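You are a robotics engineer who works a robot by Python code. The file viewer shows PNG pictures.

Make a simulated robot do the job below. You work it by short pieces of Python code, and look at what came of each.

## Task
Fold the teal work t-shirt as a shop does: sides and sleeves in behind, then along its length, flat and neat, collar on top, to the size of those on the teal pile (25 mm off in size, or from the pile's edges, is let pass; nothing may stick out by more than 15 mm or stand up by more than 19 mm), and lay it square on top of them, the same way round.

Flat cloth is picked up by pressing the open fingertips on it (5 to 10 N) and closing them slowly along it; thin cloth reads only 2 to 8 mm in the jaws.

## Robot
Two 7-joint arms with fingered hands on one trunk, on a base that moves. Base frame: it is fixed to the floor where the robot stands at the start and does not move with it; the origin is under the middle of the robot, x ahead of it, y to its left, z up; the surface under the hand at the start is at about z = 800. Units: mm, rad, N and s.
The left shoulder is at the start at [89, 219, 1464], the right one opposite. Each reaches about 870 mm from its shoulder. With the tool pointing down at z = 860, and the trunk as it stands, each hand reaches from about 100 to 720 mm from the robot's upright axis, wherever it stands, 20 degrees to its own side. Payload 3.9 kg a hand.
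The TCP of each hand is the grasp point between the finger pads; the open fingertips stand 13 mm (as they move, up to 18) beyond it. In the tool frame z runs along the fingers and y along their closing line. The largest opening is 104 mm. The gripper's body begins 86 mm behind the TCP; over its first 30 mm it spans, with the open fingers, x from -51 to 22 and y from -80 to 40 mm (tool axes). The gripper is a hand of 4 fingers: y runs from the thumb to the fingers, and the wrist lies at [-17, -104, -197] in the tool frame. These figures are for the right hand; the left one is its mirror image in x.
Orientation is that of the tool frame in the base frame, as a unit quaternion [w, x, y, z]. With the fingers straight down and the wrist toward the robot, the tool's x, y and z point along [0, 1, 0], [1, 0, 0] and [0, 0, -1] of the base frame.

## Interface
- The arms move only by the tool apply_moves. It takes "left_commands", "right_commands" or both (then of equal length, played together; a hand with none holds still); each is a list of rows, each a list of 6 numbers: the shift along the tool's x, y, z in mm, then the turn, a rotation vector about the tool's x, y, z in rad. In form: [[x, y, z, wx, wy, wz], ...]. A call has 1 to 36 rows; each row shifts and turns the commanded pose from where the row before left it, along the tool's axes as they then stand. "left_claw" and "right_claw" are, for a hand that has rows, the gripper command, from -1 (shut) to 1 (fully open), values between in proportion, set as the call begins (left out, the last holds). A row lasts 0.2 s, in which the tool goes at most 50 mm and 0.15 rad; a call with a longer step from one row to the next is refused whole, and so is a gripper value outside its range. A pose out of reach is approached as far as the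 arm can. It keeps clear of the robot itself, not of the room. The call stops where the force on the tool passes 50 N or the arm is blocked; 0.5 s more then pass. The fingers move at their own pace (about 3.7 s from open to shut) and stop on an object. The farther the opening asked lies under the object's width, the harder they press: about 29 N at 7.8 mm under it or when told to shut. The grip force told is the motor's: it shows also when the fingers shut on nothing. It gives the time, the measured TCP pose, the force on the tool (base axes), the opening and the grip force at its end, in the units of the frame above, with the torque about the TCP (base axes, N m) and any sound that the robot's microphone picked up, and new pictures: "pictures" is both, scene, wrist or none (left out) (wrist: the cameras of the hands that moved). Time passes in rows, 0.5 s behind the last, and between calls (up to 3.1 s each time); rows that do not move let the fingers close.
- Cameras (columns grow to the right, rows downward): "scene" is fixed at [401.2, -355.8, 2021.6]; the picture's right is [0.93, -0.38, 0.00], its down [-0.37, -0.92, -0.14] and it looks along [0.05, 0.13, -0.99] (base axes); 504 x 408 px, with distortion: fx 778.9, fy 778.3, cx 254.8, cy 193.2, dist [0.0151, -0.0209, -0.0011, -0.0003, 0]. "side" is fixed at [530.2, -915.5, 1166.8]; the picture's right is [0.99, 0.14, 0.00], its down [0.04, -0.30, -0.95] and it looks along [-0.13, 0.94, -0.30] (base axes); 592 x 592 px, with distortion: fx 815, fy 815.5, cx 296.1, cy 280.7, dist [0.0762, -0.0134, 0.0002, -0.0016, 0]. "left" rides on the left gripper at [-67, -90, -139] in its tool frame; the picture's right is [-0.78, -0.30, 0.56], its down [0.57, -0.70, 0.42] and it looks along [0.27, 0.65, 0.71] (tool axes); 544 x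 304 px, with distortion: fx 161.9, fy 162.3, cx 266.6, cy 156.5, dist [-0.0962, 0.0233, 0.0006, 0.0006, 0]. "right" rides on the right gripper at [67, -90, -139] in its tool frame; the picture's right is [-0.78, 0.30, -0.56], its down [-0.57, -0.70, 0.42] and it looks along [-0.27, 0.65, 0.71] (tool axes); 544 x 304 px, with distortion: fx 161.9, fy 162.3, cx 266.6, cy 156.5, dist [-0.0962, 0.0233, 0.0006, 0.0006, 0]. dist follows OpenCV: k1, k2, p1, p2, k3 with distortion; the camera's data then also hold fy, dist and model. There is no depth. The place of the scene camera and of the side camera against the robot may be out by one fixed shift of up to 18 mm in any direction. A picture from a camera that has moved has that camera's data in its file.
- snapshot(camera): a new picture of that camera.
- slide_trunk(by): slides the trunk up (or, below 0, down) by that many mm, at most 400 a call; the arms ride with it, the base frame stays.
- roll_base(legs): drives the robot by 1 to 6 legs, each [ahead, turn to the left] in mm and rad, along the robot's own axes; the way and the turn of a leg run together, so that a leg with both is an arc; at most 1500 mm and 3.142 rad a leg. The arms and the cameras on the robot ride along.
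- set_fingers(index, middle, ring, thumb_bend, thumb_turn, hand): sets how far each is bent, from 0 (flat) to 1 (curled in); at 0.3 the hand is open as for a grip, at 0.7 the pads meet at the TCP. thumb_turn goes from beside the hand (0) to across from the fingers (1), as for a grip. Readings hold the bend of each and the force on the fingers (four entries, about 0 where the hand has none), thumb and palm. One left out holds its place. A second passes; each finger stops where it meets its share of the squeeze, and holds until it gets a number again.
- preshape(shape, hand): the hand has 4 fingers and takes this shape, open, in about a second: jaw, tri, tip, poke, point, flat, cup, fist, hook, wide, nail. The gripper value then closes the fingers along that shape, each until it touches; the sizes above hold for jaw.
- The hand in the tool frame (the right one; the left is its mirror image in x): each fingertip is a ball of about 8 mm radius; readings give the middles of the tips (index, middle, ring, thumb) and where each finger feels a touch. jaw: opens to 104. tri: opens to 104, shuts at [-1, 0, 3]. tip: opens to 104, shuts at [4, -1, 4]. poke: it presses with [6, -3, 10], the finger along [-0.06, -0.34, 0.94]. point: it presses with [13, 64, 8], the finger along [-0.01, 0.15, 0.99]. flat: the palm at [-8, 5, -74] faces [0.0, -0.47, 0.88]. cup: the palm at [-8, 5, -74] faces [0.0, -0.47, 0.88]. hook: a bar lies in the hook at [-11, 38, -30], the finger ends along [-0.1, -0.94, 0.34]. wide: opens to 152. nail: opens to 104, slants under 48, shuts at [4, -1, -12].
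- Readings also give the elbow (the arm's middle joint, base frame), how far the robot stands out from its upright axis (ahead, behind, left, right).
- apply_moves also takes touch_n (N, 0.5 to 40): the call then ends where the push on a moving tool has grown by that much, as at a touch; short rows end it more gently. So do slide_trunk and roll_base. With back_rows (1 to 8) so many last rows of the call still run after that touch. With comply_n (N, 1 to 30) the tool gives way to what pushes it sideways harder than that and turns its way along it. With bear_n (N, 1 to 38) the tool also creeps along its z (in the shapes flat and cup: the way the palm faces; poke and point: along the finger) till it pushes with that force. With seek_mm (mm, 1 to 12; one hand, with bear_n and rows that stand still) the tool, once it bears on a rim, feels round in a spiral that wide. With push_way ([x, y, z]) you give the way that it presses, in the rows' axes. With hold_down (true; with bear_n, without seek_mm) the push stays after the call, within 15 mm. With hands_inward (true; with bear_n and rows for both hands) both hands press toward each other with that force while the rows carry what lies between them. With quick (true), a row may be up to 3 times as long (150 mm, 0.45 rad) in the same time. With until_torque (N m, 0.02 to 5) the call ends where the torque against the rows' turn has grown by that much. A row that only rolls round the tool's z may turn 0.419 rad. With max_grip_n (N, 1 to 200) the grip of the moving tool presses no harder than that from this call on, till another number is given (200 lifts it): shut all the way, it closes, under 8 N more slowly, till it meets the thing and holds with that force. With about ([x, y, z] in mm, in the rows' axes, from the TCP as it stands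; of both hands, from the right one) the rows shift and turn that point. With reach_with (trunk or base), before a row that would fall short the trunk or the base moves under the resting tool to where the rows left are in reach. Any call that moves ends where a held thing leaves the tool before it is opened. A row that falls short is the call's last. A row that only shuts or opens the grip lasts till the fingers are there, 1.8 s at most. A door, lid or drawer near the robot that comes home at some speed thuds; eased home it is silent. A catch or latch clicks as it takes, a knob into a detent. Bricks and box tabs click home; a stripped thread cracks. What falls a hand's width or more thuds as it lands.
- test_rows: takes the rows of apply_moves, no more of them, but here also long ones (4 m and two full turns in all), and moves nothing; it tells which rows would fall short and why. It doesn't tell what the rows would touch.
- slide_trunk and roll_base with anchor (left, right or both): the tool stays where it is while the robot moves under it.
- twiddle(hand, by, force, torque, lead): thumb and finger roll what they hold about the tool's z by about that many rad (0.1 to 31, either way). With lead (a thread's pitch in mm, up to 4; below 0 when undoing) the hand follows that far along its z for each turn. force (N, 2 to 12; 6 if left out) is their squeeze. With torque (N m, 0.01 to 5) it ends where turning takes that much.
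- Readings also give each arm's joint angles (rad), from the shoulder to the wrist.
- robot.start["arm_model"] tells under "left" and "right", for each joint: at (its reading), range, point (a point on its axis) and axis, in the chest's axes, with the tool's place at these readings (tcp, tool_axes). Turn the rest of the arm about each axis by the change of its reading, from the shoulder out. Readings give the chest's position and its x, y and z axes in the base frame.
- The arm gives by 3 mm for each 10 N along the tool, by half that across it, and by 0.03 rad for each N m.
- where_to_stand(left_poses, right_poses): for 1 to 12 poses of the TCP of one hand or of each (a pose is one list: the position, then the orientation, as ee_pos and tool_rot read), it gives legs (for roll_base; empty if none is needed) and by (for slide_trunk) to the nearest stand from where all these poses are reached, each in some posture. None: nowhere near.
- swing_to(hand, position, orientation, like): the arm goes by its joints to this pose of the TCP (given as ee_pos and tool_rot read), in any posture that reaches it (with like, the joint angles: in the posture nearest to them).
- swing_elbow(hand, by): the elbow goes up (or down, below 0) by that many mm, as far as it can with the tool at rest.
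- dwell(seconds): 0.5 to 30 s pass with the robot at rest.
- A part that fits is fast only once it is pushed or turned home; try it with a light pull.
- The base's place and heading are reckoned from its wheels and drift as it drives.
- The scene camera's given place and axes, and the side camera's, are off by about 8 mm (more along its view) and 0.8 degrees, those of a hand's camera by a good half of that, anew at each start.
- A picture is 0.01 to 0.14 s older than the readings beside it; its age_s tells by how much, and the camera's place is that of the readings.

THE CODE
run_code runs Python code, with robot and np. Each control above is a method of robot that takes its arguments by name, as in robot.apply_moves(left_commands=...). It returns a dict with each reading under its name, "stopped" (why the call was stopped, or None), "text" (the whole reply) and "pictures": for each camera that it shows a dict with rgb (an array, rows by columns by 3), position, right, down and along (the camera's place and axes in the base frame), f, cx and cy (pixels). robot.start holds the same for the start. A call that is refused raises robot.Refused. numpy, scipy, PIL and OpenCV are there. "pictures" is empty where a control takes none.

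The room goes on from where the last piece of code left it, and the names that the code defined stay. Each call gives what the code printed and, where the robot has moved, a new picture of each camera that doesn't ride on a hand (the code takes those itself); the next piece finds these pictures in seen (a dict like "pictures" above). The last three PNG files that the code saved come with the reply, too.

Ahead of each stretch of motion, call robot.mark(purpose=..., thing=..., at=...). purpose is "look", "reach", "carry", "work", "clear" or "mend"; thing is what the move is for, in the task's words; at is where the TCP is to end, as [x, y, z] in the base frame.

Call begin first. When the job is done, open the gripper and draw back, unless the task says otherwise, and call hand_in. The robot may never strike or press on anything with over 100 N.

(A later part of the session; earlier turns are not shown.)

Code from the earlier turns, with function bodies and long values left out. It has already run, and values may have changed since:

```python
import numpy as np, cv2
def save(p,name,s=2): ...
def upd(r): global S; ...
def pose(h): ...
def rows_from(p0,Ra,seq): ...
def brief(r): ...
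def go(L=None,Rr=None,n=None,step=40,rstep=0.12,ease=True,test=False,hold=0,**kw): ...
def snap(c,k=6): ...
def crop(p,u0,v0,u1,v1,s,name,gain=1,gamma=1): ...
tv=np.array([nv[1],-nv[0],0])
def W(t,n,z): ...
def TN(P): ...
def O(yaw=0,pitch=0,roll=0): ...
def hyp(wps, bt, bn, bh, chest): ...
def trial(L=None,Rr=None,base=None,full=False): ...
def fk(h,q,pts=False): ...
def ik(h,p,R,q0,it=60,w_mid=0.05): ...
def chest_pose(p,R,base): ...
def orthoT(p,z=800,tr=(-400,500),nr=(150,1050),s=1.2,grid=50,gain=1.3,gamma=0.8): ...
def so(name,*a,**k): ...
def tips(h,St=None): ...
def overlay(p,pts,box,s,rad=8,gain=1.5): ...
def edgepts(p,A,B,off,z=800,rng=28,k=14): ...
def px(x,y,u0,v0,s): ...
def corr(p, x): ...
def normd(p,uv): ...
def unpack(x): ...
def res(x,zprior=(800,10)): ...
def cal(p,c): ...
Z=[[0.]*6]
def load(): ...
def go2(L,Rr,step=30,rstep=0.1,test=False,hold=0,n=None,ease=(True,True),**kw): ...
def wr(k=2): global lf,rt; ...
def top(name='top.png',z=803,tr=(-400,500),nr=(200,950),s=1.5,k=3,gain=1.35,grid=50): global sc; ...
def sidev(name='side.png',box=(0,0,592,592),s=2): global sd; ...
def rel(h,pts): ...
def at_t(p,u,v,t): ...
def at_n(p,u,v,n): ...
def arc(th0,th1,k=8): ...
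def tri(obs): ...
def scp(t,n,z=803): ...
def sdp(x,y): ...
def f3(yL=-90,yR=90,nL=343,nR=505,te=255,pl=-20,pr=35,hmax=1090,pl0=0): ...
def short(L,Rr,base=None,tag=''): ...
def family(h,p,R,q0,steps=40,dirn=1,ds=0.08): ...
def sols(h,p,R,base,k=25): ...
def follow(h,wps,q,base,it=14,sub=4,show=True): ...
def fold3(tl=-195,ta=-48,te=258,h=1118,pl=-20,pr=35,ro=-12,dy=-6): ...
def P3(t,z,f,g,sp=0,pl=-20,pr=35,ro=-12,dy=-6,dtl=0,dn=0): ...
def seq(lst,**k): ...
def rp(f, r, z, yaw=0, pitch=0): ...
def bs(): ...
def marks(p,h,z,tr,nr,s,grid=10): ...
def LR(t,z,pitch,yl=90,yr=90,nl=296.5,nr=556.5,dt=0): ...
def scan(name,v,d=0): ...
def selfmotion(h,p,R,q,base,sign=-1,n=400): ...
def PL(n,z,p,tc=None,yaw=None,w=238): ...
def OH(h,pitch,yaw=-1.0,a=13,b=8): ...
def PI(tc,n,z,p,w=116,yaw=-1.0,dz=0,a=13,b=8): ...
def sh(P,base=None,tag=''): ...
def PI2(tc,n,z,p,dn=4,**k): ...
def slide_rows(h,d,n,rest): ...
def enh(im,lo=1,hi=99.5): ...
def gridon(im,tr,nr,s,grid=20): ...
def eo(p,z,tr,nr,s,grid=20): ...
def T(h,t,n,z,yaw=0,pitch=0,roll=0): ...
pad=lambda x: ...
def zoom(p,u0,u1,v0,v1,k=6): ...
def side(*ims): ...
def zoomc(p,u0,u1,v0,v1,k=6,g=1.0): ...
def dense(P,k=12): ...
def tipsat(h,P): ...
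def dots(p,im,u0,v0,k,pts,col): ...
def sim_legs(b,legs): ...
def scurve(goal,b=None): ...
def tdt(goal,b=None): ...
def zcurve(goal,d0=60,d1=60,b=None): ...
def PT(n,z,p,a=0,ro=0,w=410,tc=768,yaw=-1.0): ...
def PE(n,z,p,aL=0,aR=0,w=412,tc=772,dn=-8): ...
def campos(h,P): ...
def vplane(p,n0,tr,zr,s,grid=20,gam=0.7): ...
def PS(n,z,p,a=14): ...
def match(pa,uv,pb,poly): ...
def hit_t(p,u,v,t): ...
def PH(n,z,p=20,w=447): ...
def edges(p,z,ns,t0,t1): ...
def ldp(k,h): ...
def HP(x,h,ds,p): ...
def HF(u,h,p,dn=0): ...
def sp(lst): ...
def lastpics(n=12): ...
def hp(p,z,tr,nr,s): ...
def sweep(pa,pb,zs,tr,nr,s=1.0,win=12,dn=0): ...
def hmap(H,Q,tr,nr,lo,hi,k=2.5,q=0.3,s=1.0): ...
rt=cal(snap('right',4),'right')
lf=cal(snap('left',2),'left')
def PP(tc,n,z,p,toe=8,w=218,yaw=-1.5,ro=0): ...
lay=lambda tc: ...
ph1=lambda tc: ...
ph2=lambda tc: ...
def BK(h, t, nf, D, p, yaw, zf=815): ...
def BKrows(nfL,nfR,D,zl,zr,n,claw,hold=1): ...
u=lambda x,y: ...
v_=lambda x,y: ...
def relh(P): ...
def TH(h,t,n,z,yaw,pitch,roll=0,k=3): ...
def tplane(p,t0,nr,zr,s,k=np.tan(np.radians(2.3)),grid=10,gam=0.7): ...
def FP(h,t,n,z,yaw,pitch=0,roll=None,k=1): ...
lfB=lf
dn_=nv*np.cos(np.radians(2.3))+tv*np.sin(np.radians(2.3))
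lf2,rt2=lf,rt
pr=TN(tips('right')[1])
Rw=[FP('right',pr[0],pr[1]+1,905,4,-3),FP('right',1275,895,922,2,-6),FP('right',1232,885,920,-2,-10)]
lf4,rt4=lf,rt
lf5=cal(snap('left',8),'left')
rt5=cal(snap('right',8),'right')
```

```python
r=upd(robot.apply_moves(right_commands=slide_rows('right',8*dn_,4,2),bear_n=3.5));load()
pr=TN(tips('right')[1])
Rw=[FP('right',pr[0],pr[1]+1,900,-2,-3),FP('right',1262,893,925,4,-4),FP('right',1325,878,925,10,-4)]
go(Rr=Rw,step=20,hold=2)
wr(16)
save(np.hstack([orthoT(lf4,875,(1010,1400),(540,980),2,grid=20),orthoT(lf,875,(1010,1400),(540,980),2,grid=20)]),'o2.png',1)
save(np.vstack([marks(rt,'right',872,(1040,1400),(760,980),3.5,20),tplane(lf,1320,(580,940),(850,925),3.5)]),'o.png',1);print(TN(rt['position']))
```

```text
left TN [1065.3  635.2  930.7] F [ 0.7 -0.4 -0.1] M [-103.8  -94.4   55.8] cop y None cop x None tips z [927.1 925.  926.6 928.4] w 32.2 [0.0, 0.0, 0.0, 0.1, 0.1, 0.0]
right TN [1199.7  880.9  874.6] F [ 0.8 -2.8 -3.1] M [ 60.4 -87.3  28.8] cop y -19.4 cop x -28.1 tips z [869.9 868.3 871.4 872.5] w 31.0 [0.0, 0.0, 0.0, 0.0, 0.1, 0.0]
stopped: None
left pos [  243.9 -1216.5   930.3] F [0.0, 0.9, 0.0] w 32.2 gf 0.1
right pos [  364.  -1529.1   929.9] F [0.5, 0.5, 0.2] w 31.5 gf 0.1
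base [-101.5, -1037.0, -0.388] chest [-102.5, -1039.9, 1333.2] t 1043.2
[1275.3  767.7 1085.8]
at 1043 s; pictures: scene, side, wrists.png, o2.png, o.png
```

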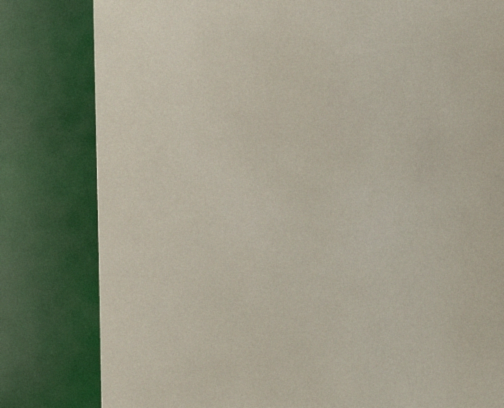

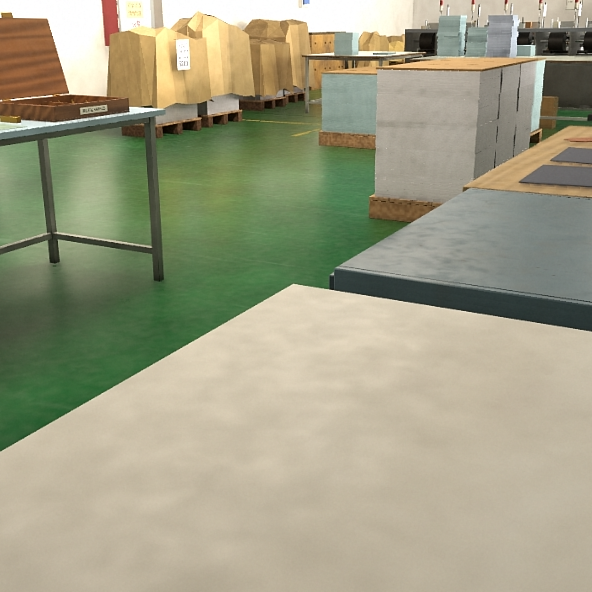

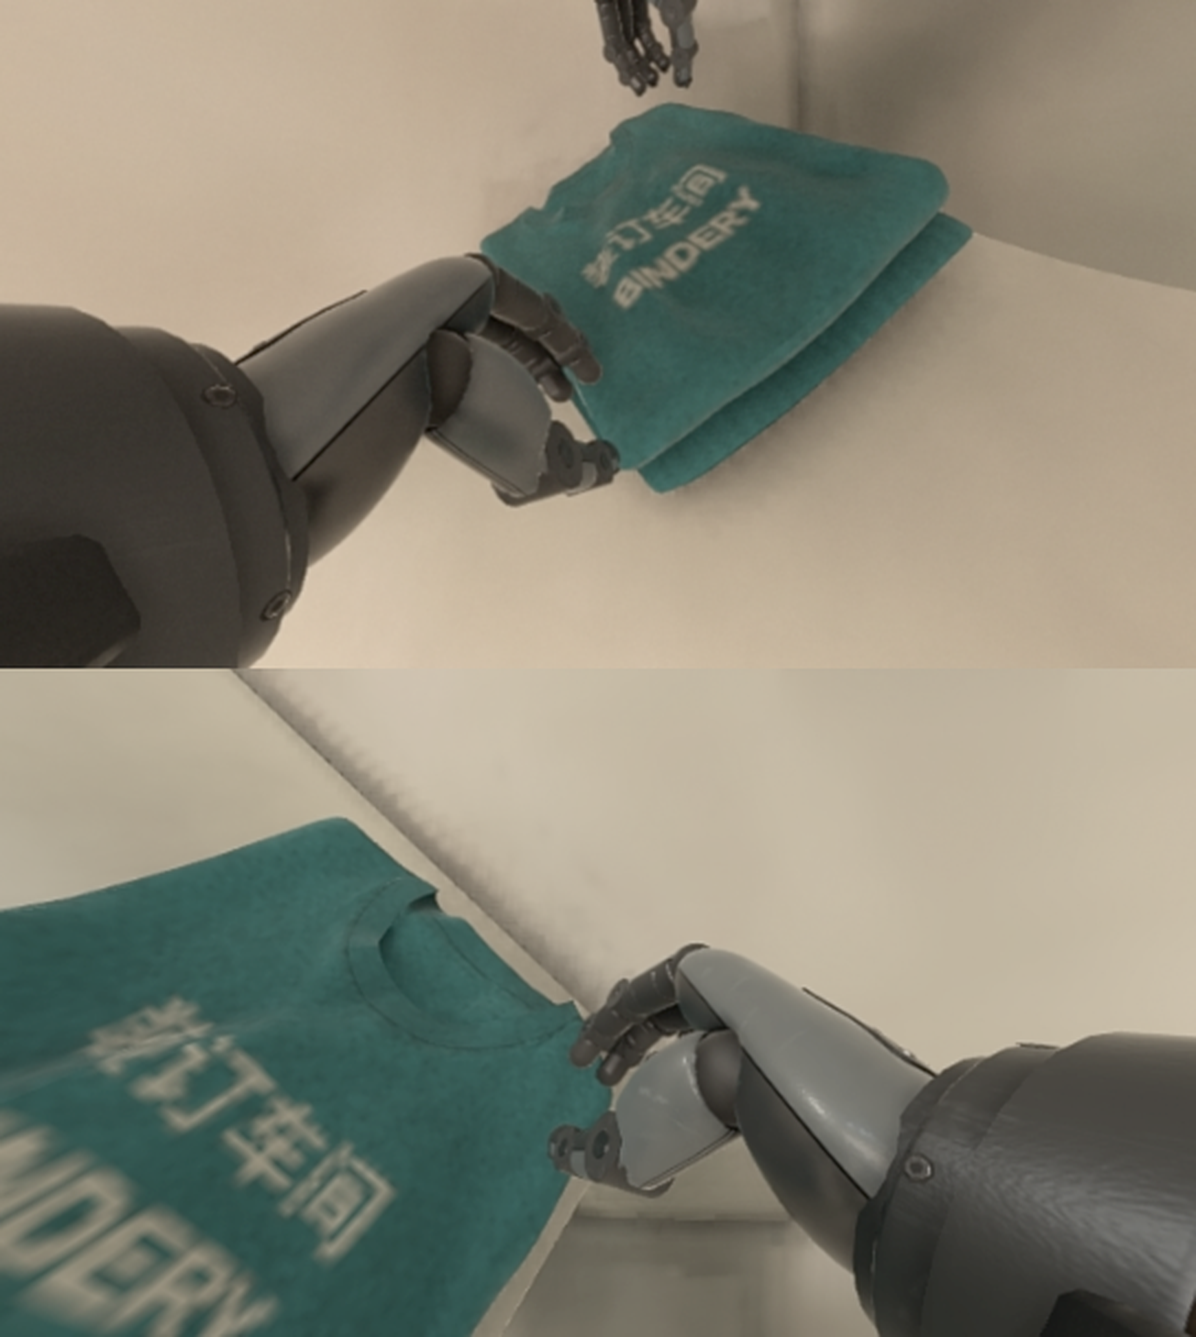

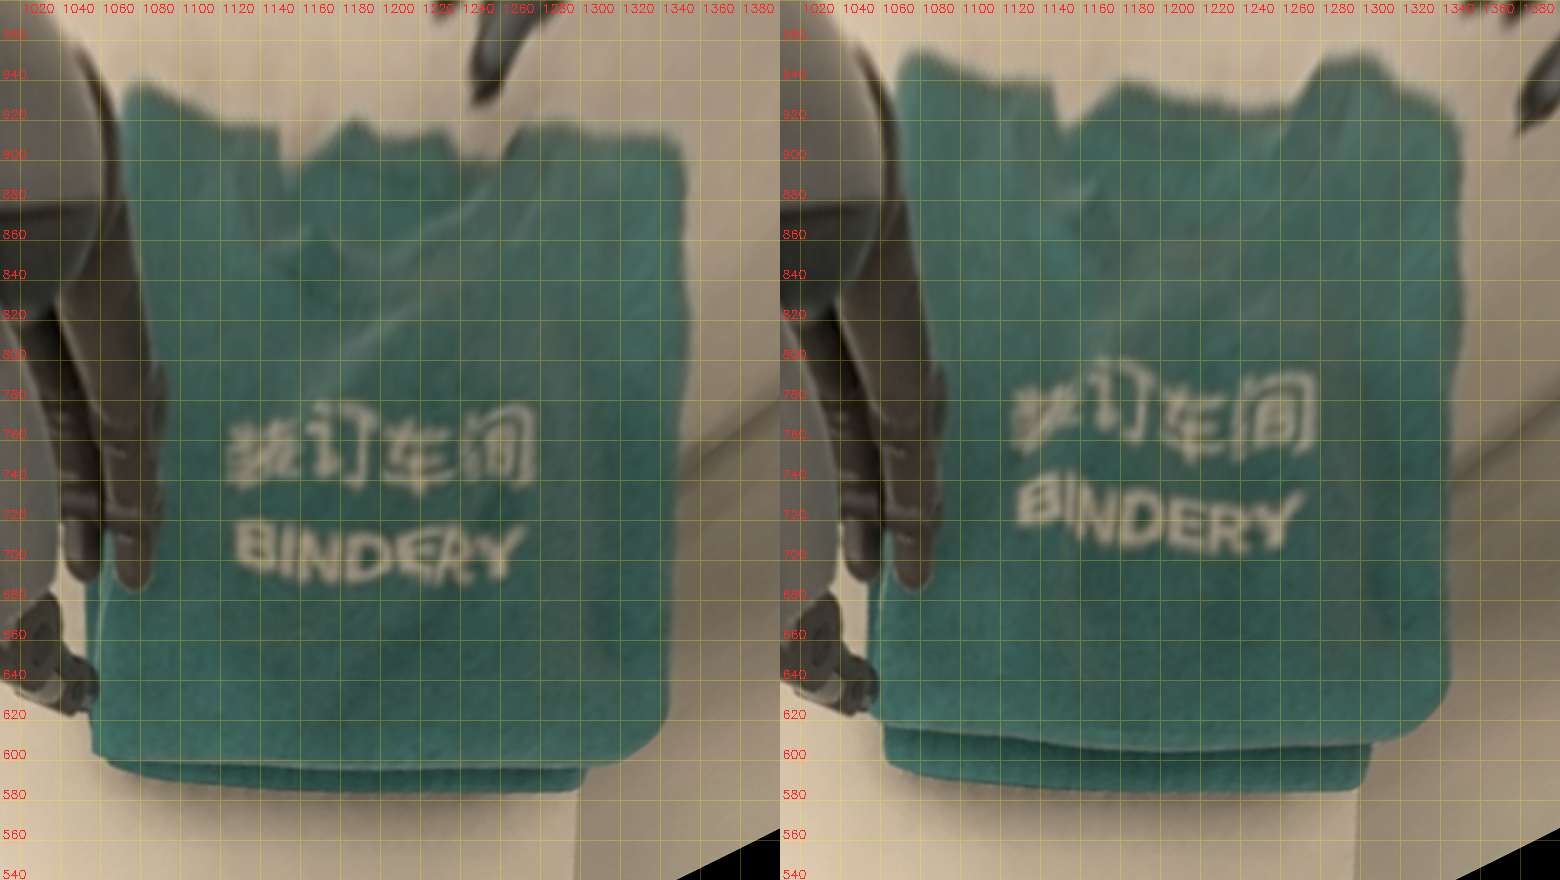

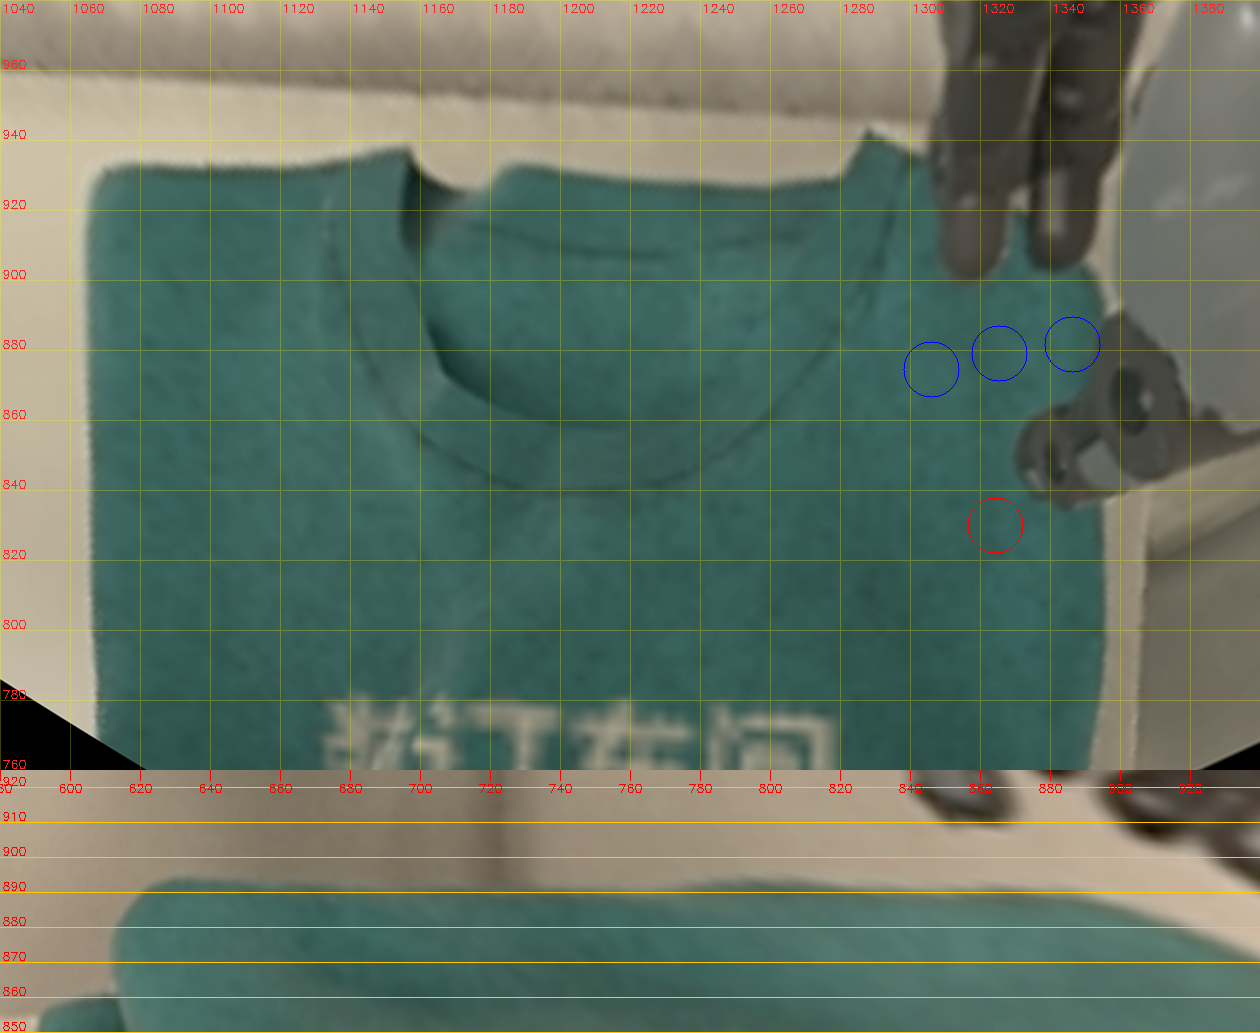

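```python
robot.mark(purpose='reach',thing='near fold of the folded t-shirt',at=list(W(1310,615,925)))
go(Rr=[FP('right',1322,760,938,14,-2,6),FP('right',1318,650,935,18,0,8)],step=32,hold=1)
wr(20)
print(TN(lf['position']),TN(rt['position']))
save(np.hstack([orthoT(lf,872,(1010,1400),(540,980),2,grid=20),orthoT(rt,872,(1010,1400),(540,980),2,grid=20)]),'o2.png',1)
H,Q=sweep(lf,rt,np.arange(850,902,1.5),(1030,1380),(560,960),dn=-4,win=9)
save(hmap(H,Q,(1030,1380),(560,960),850,900,k=3),'h.png',1)
```

```text
stopped: None
left pos [  243.7 -1216.6   930.4] F [0.1, 0.8, -0.1] w 32.2 gf 0.1
right pos [  148.1 -1449.8   940.6] F [0.5, 0.3, -0.1] w 31.5 gf 0.0
base [-101.5, -1037.0, -0.388] chest [-102.5, -1040.1, 1334.3] t 1046.5
[1088.8  538.7 1081. ] [1298.2  526.9 1095.4]
at 1047 s; pictures: scene, side, wrists.png, o2.png, h.png
```

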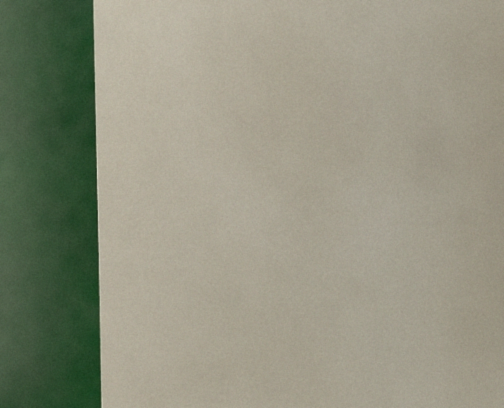

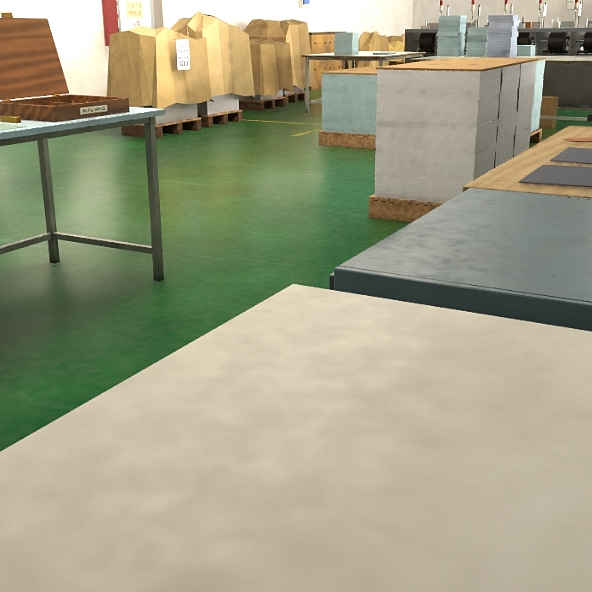

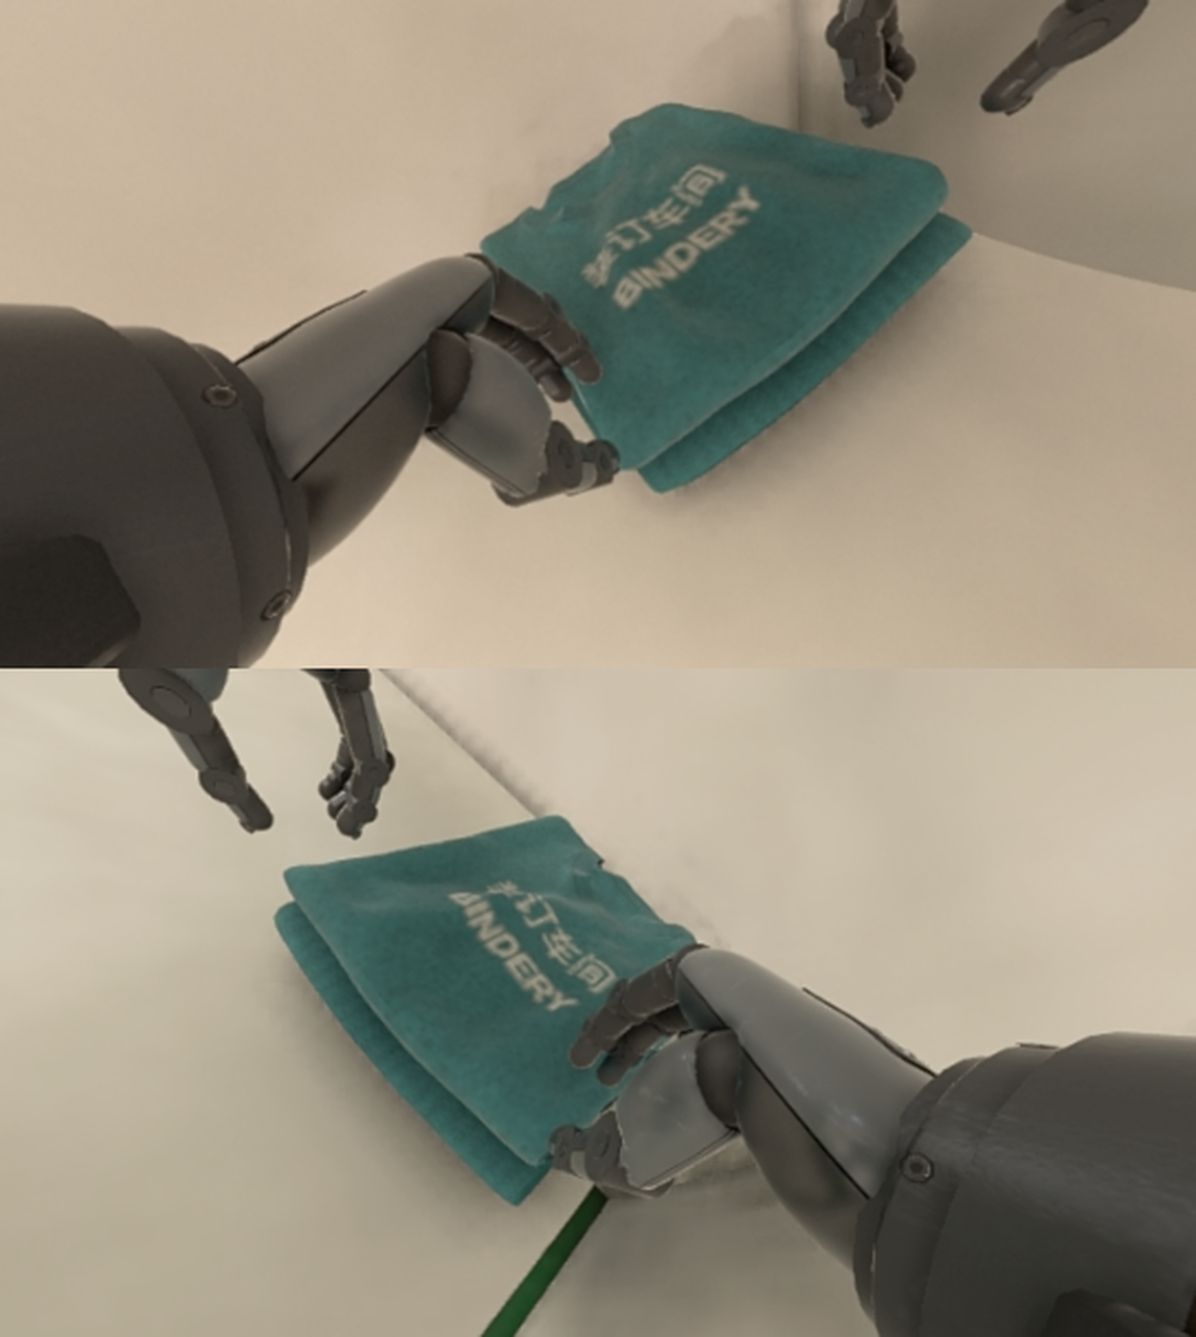

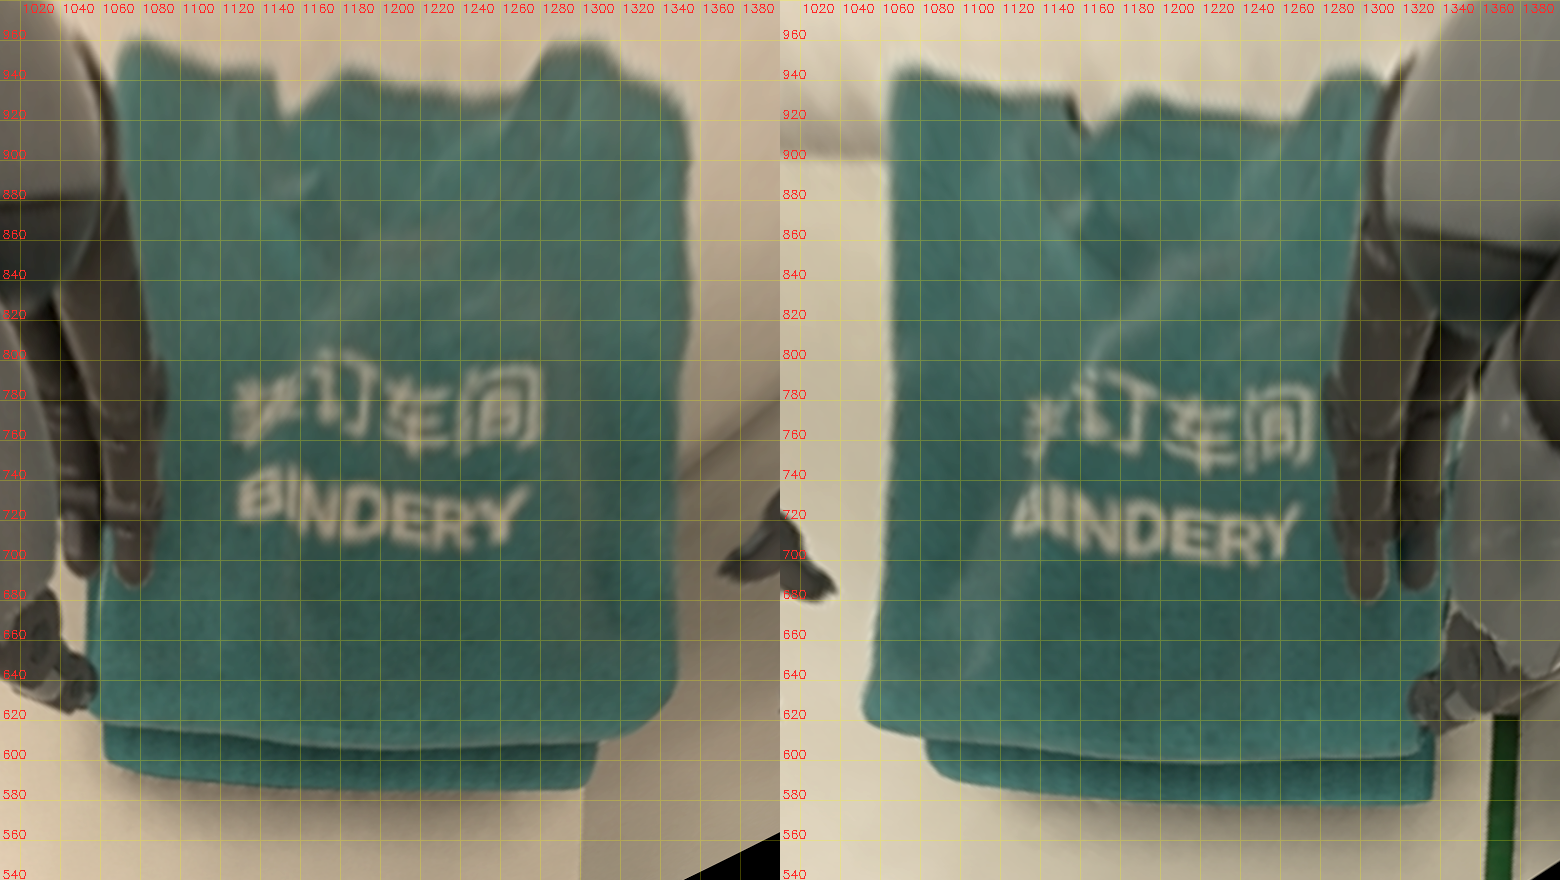

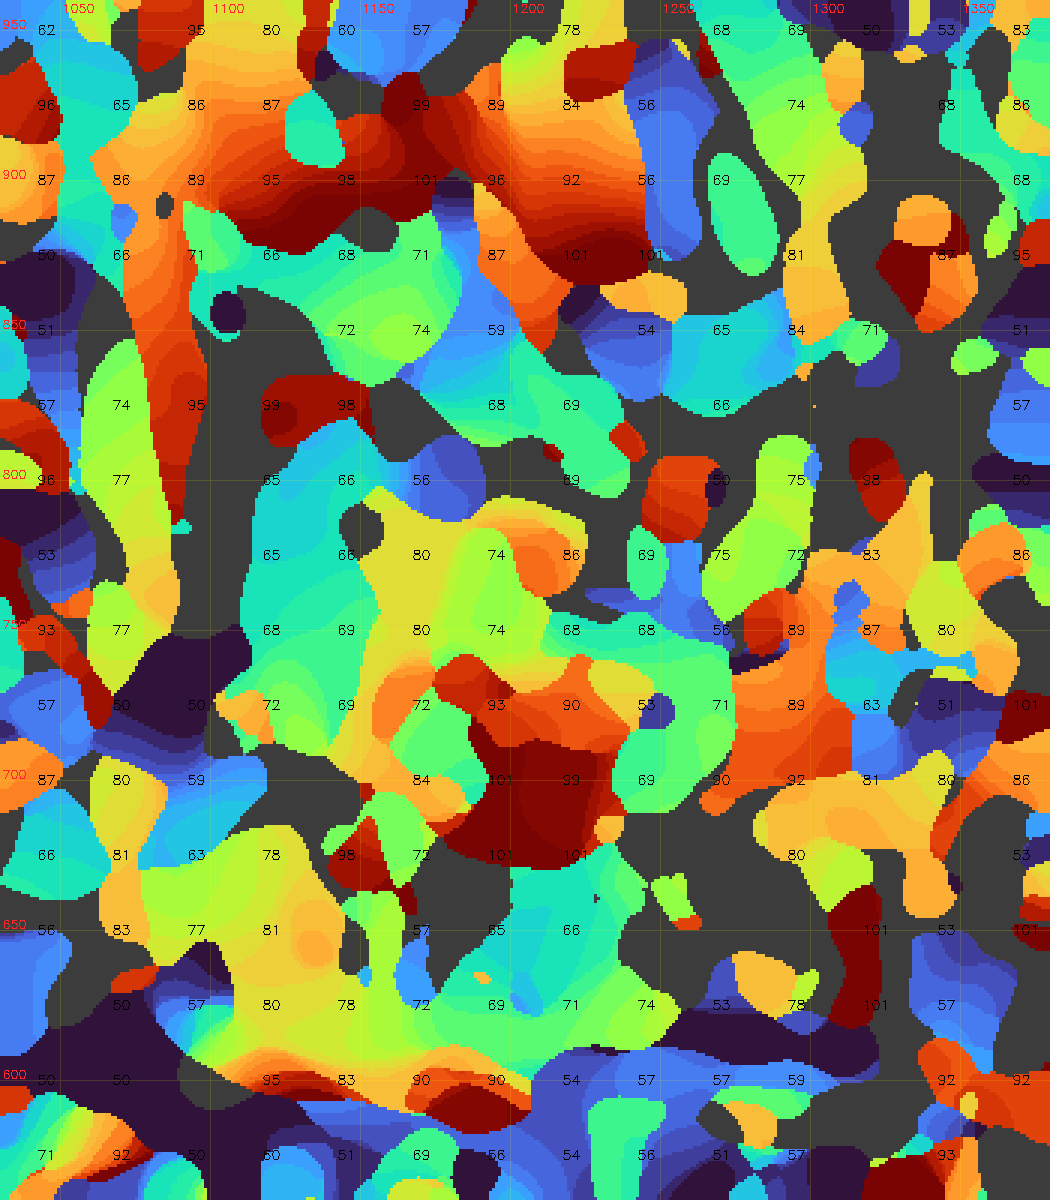

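```python
lf6,rt6=lf,rt
Lw=[FP('left',1086,638,908,-8),FP('left',1088,635,882,-8)]
Rw=[FP('right',1305,629,910,4),FP('right',1303,626,882,4)]
r=go2(Lw,Rw,step=16,test=True)
if 'every row' in r['text']:
    robot.mark(purpose='work',thing='near corners of the folded t-shirt, drawn to the pile edge and pressed',at=list(W(1195,595,878)))
    go2(Lw,Rw,step=16)
    r=upd(robot.apply_moves(left_commands=Z*7,right_commands=Z*7,bear_n=4));load()
    r=upd(robot.apply_moves(left_commands=slide_rows('left',-13*dn_-1.5*tv,7,2),right_commands=slide_rows('right',-13*dn_+1.5*tv,7,2),bear_n=4));load()
    wr(10)
    print(TN(lf['position']),TN(rt['position']))
    save(np.hstack([orthoT(lf,868,(1010,1400),(540,980),2,grid=20),orthoT(rt,868,(1010,1400),(540,980),2,grid=20)]),'o2.png',1)
```

```text
7 every row is in reach
rows 7 stopped None t 1048.3
left TN [1095.7  609.   886.7] F [ 0.8 -0.2 -0.7] M [ -82.9 -101.1   56.6] cop y None cop x None tips z [882.7 881.8 884.7 884.2] w 32.2 [0.1, 0.0, 0.1, 0.0, 0.0, 0.0]
right TN [1294.2  600.9  888.2] F [ 0.8 -0.1 -0.9] M [  -7.5 -123.8   69.3] cop y None cop x None tips z [884.7 883.4 886.1 885.6] w 31.8 [0.1, 0.0, 0.1, 0.0, 0.0, 0.0]
left TN [1095.5  608.9  881.1] F [ 0.8 -0.4 -2.3] M [-141.7 -104.5   51.1] cop y 62.3 cop x -46.0 tips z [877.1 876.4 879.1 878.6] w 32.0 [0.0, 0.0, 0.1, 0.0, 0.1, 0.0]
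right TN [1294.2  600.8  883.7] F [ 1.   0.2 -1.3] M [   8.8 -107.1   50.5] cop y -6.6 cop x -79.9 tips z [880.3 878.9 881.6 881.1] w 32.0 [0.0, 0.0, 0.0, 0.0, 0.1, 0.0]
left TN [1093.7  596.5  879.2] F [ 0.8  1.4 -3.2] M [-202.4  -95.    75. ] cop y 63.9 cop x -30.0 tips z [875.3 874.7 876.5 876.6] w 32.0 [0.0, 0.0, 0.0, 0.0, 0.0, 0.0]
right TN [1294.2  588.1  879.4] F [ 0.5  0.8 -2.3] M [-71.2 -64.   25.2] cop y 31.3 cop x -28.1 tips z [876.1 874.6 877.4 876.8] w 30.5 [0.0, 0.0, 0.0, 0.1, 0.0, 0.0]
[1135.4  498.8 1025.6] [1241.4  496.6 1029.2]
at 1053 s; pictures: scene, side, wrists.png, o2.png
```

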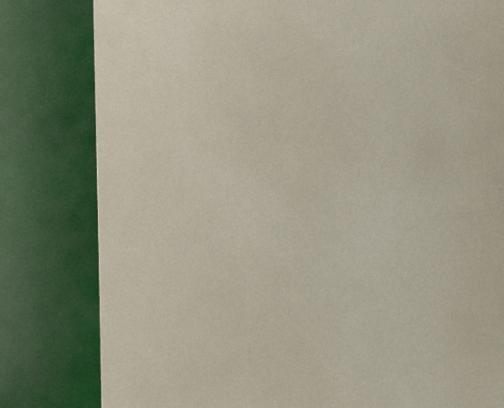

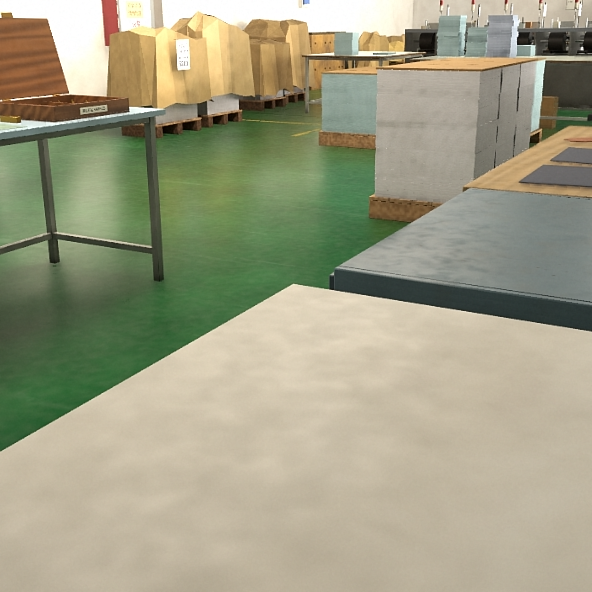

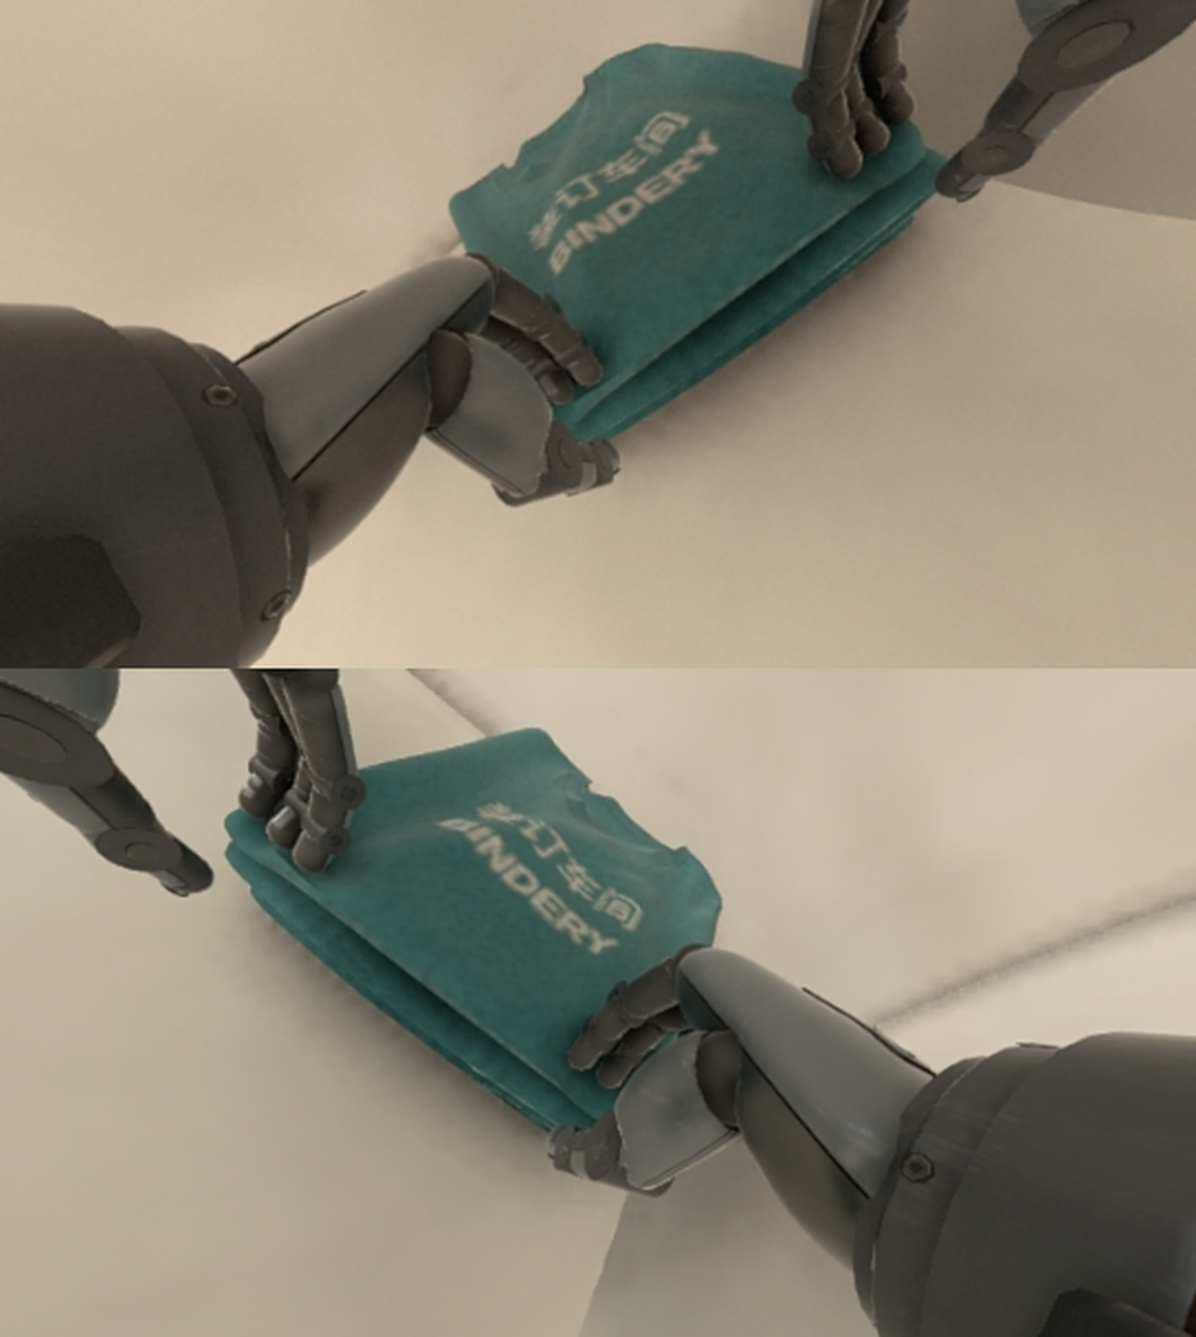

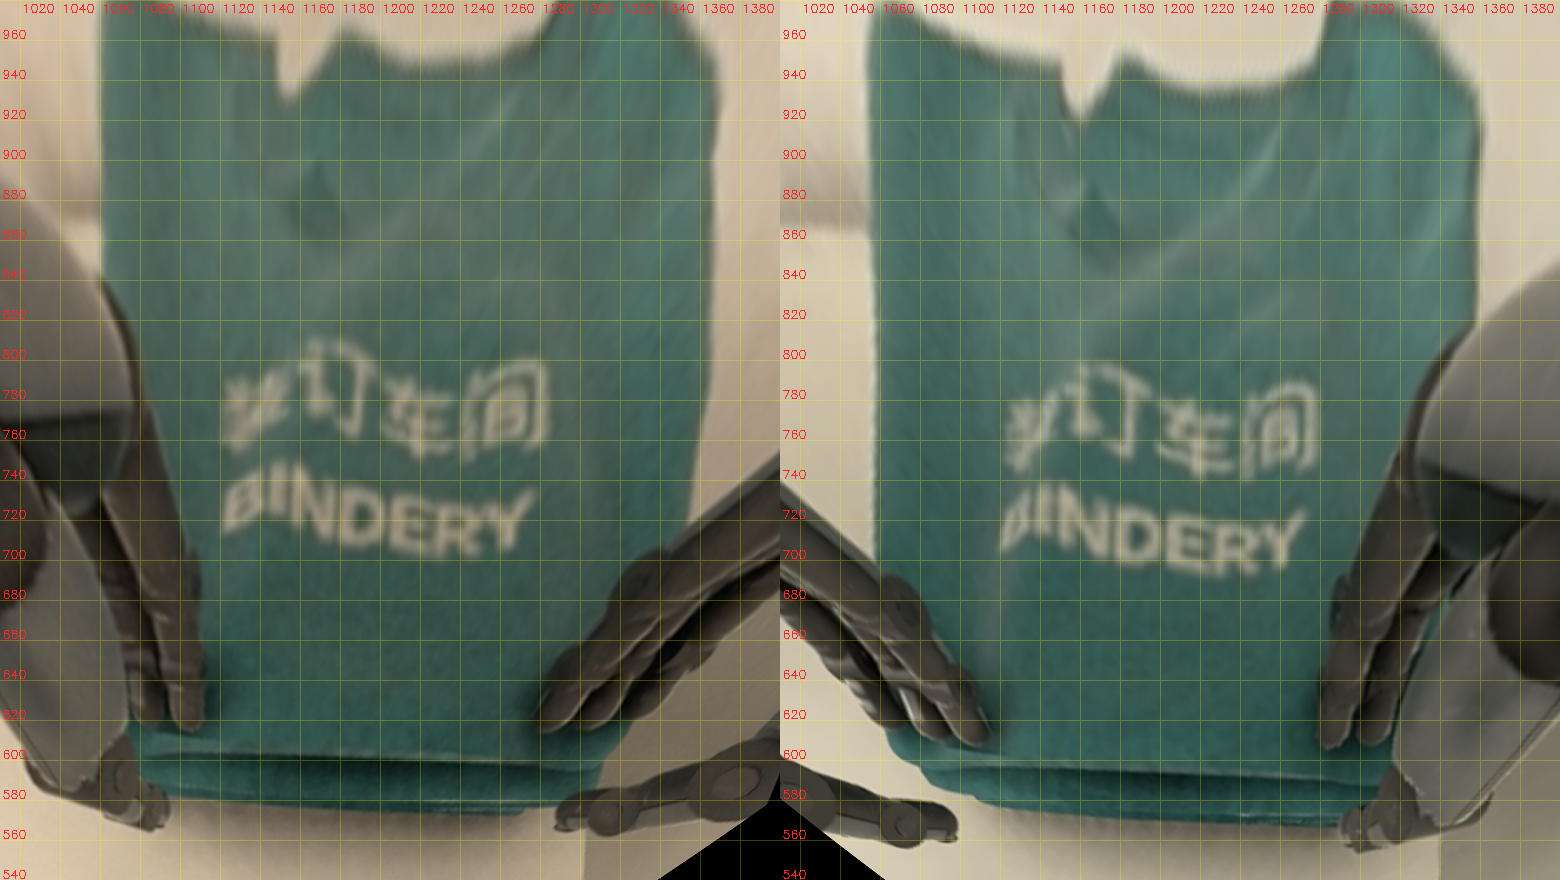

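```python
r=upd(robot.apply_moves(left_commands=Z*8,right_commands=Z*8,bear_n=12));load()
pl=TN(tips('left')[1]);pr=TN(tips('right')[1])
Lw=[FP('left',pl[0],pl[1],903,-8),FP('left',1075,680,930,-22,0,-10)]
Rw=[FP('right',pr[0],pr[1],903,4),FP('right',1325,670,935,18,0,10)]
go2(Lw,Rw,step=20,hold=2)
wr(20)
print(TN(lf['position']),TN(rt['position']))
save(np.hstack([orthoT(lf,872,(1010,1400),(540,980),2,grid=20),orthoT(rt,872,(1010,1400),(540,980),2,grid=20)]),'o2.png',1)
save(np.vstack([tplane(lf,1330,(570,950),(850,925),3.5),tplane(rt,1062,(570,950),(850,925),3.5)]),'o.png',1)
```

```text
left TN [1094.2  596.6  876.9] F [  0.6   1.9 -12.7] M [-433.3    2.3   82.7] cop y 34.2 cop x 0.2 tips z [873.5 872.3 874.  874. ] w 31.8 [0.0, 0.1, 0.1, 0.0, 0.0, 0.0]
right TN [1293.9  588.5  876. ] F [ -1.8   0.8 -13.1] M [-263.4 -158.    42.2] cop y 20.1 cop x -12.0 tips z [872.9 871.5 874.6 873.1] w 30.8 [0.0, 0.0, 0.1, 0.1, 0.1, 0.1]
rows 8 stopped None t 1057.9
left TN [1076.1  654.4  928.4] F [ 0.6 -0.4  0. ] M [-122.7  -71.2   53.6] cop y None cop x None tips z [924.9 922.  921.5 926.3] w 31.8 [0.0, 0.1, 0.0, 0.1, 0.0, 0.0]
right TN [1324.1  644.5  934.3] F [0.5 0.8 0.1] M [106.3 -63.   20.8] cop y None cop x None tips z [931.1 928.5 928.1 932. ] w 31.0 [0.0, 0.1, 0.0, 0.0, 0.1, 0.0]
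[1080.8  557.9 1081.5] [1311.6  550.7 1091.4]
at 1058 s; pictures: scene, side, wrists.png, o2.png, o.png
```

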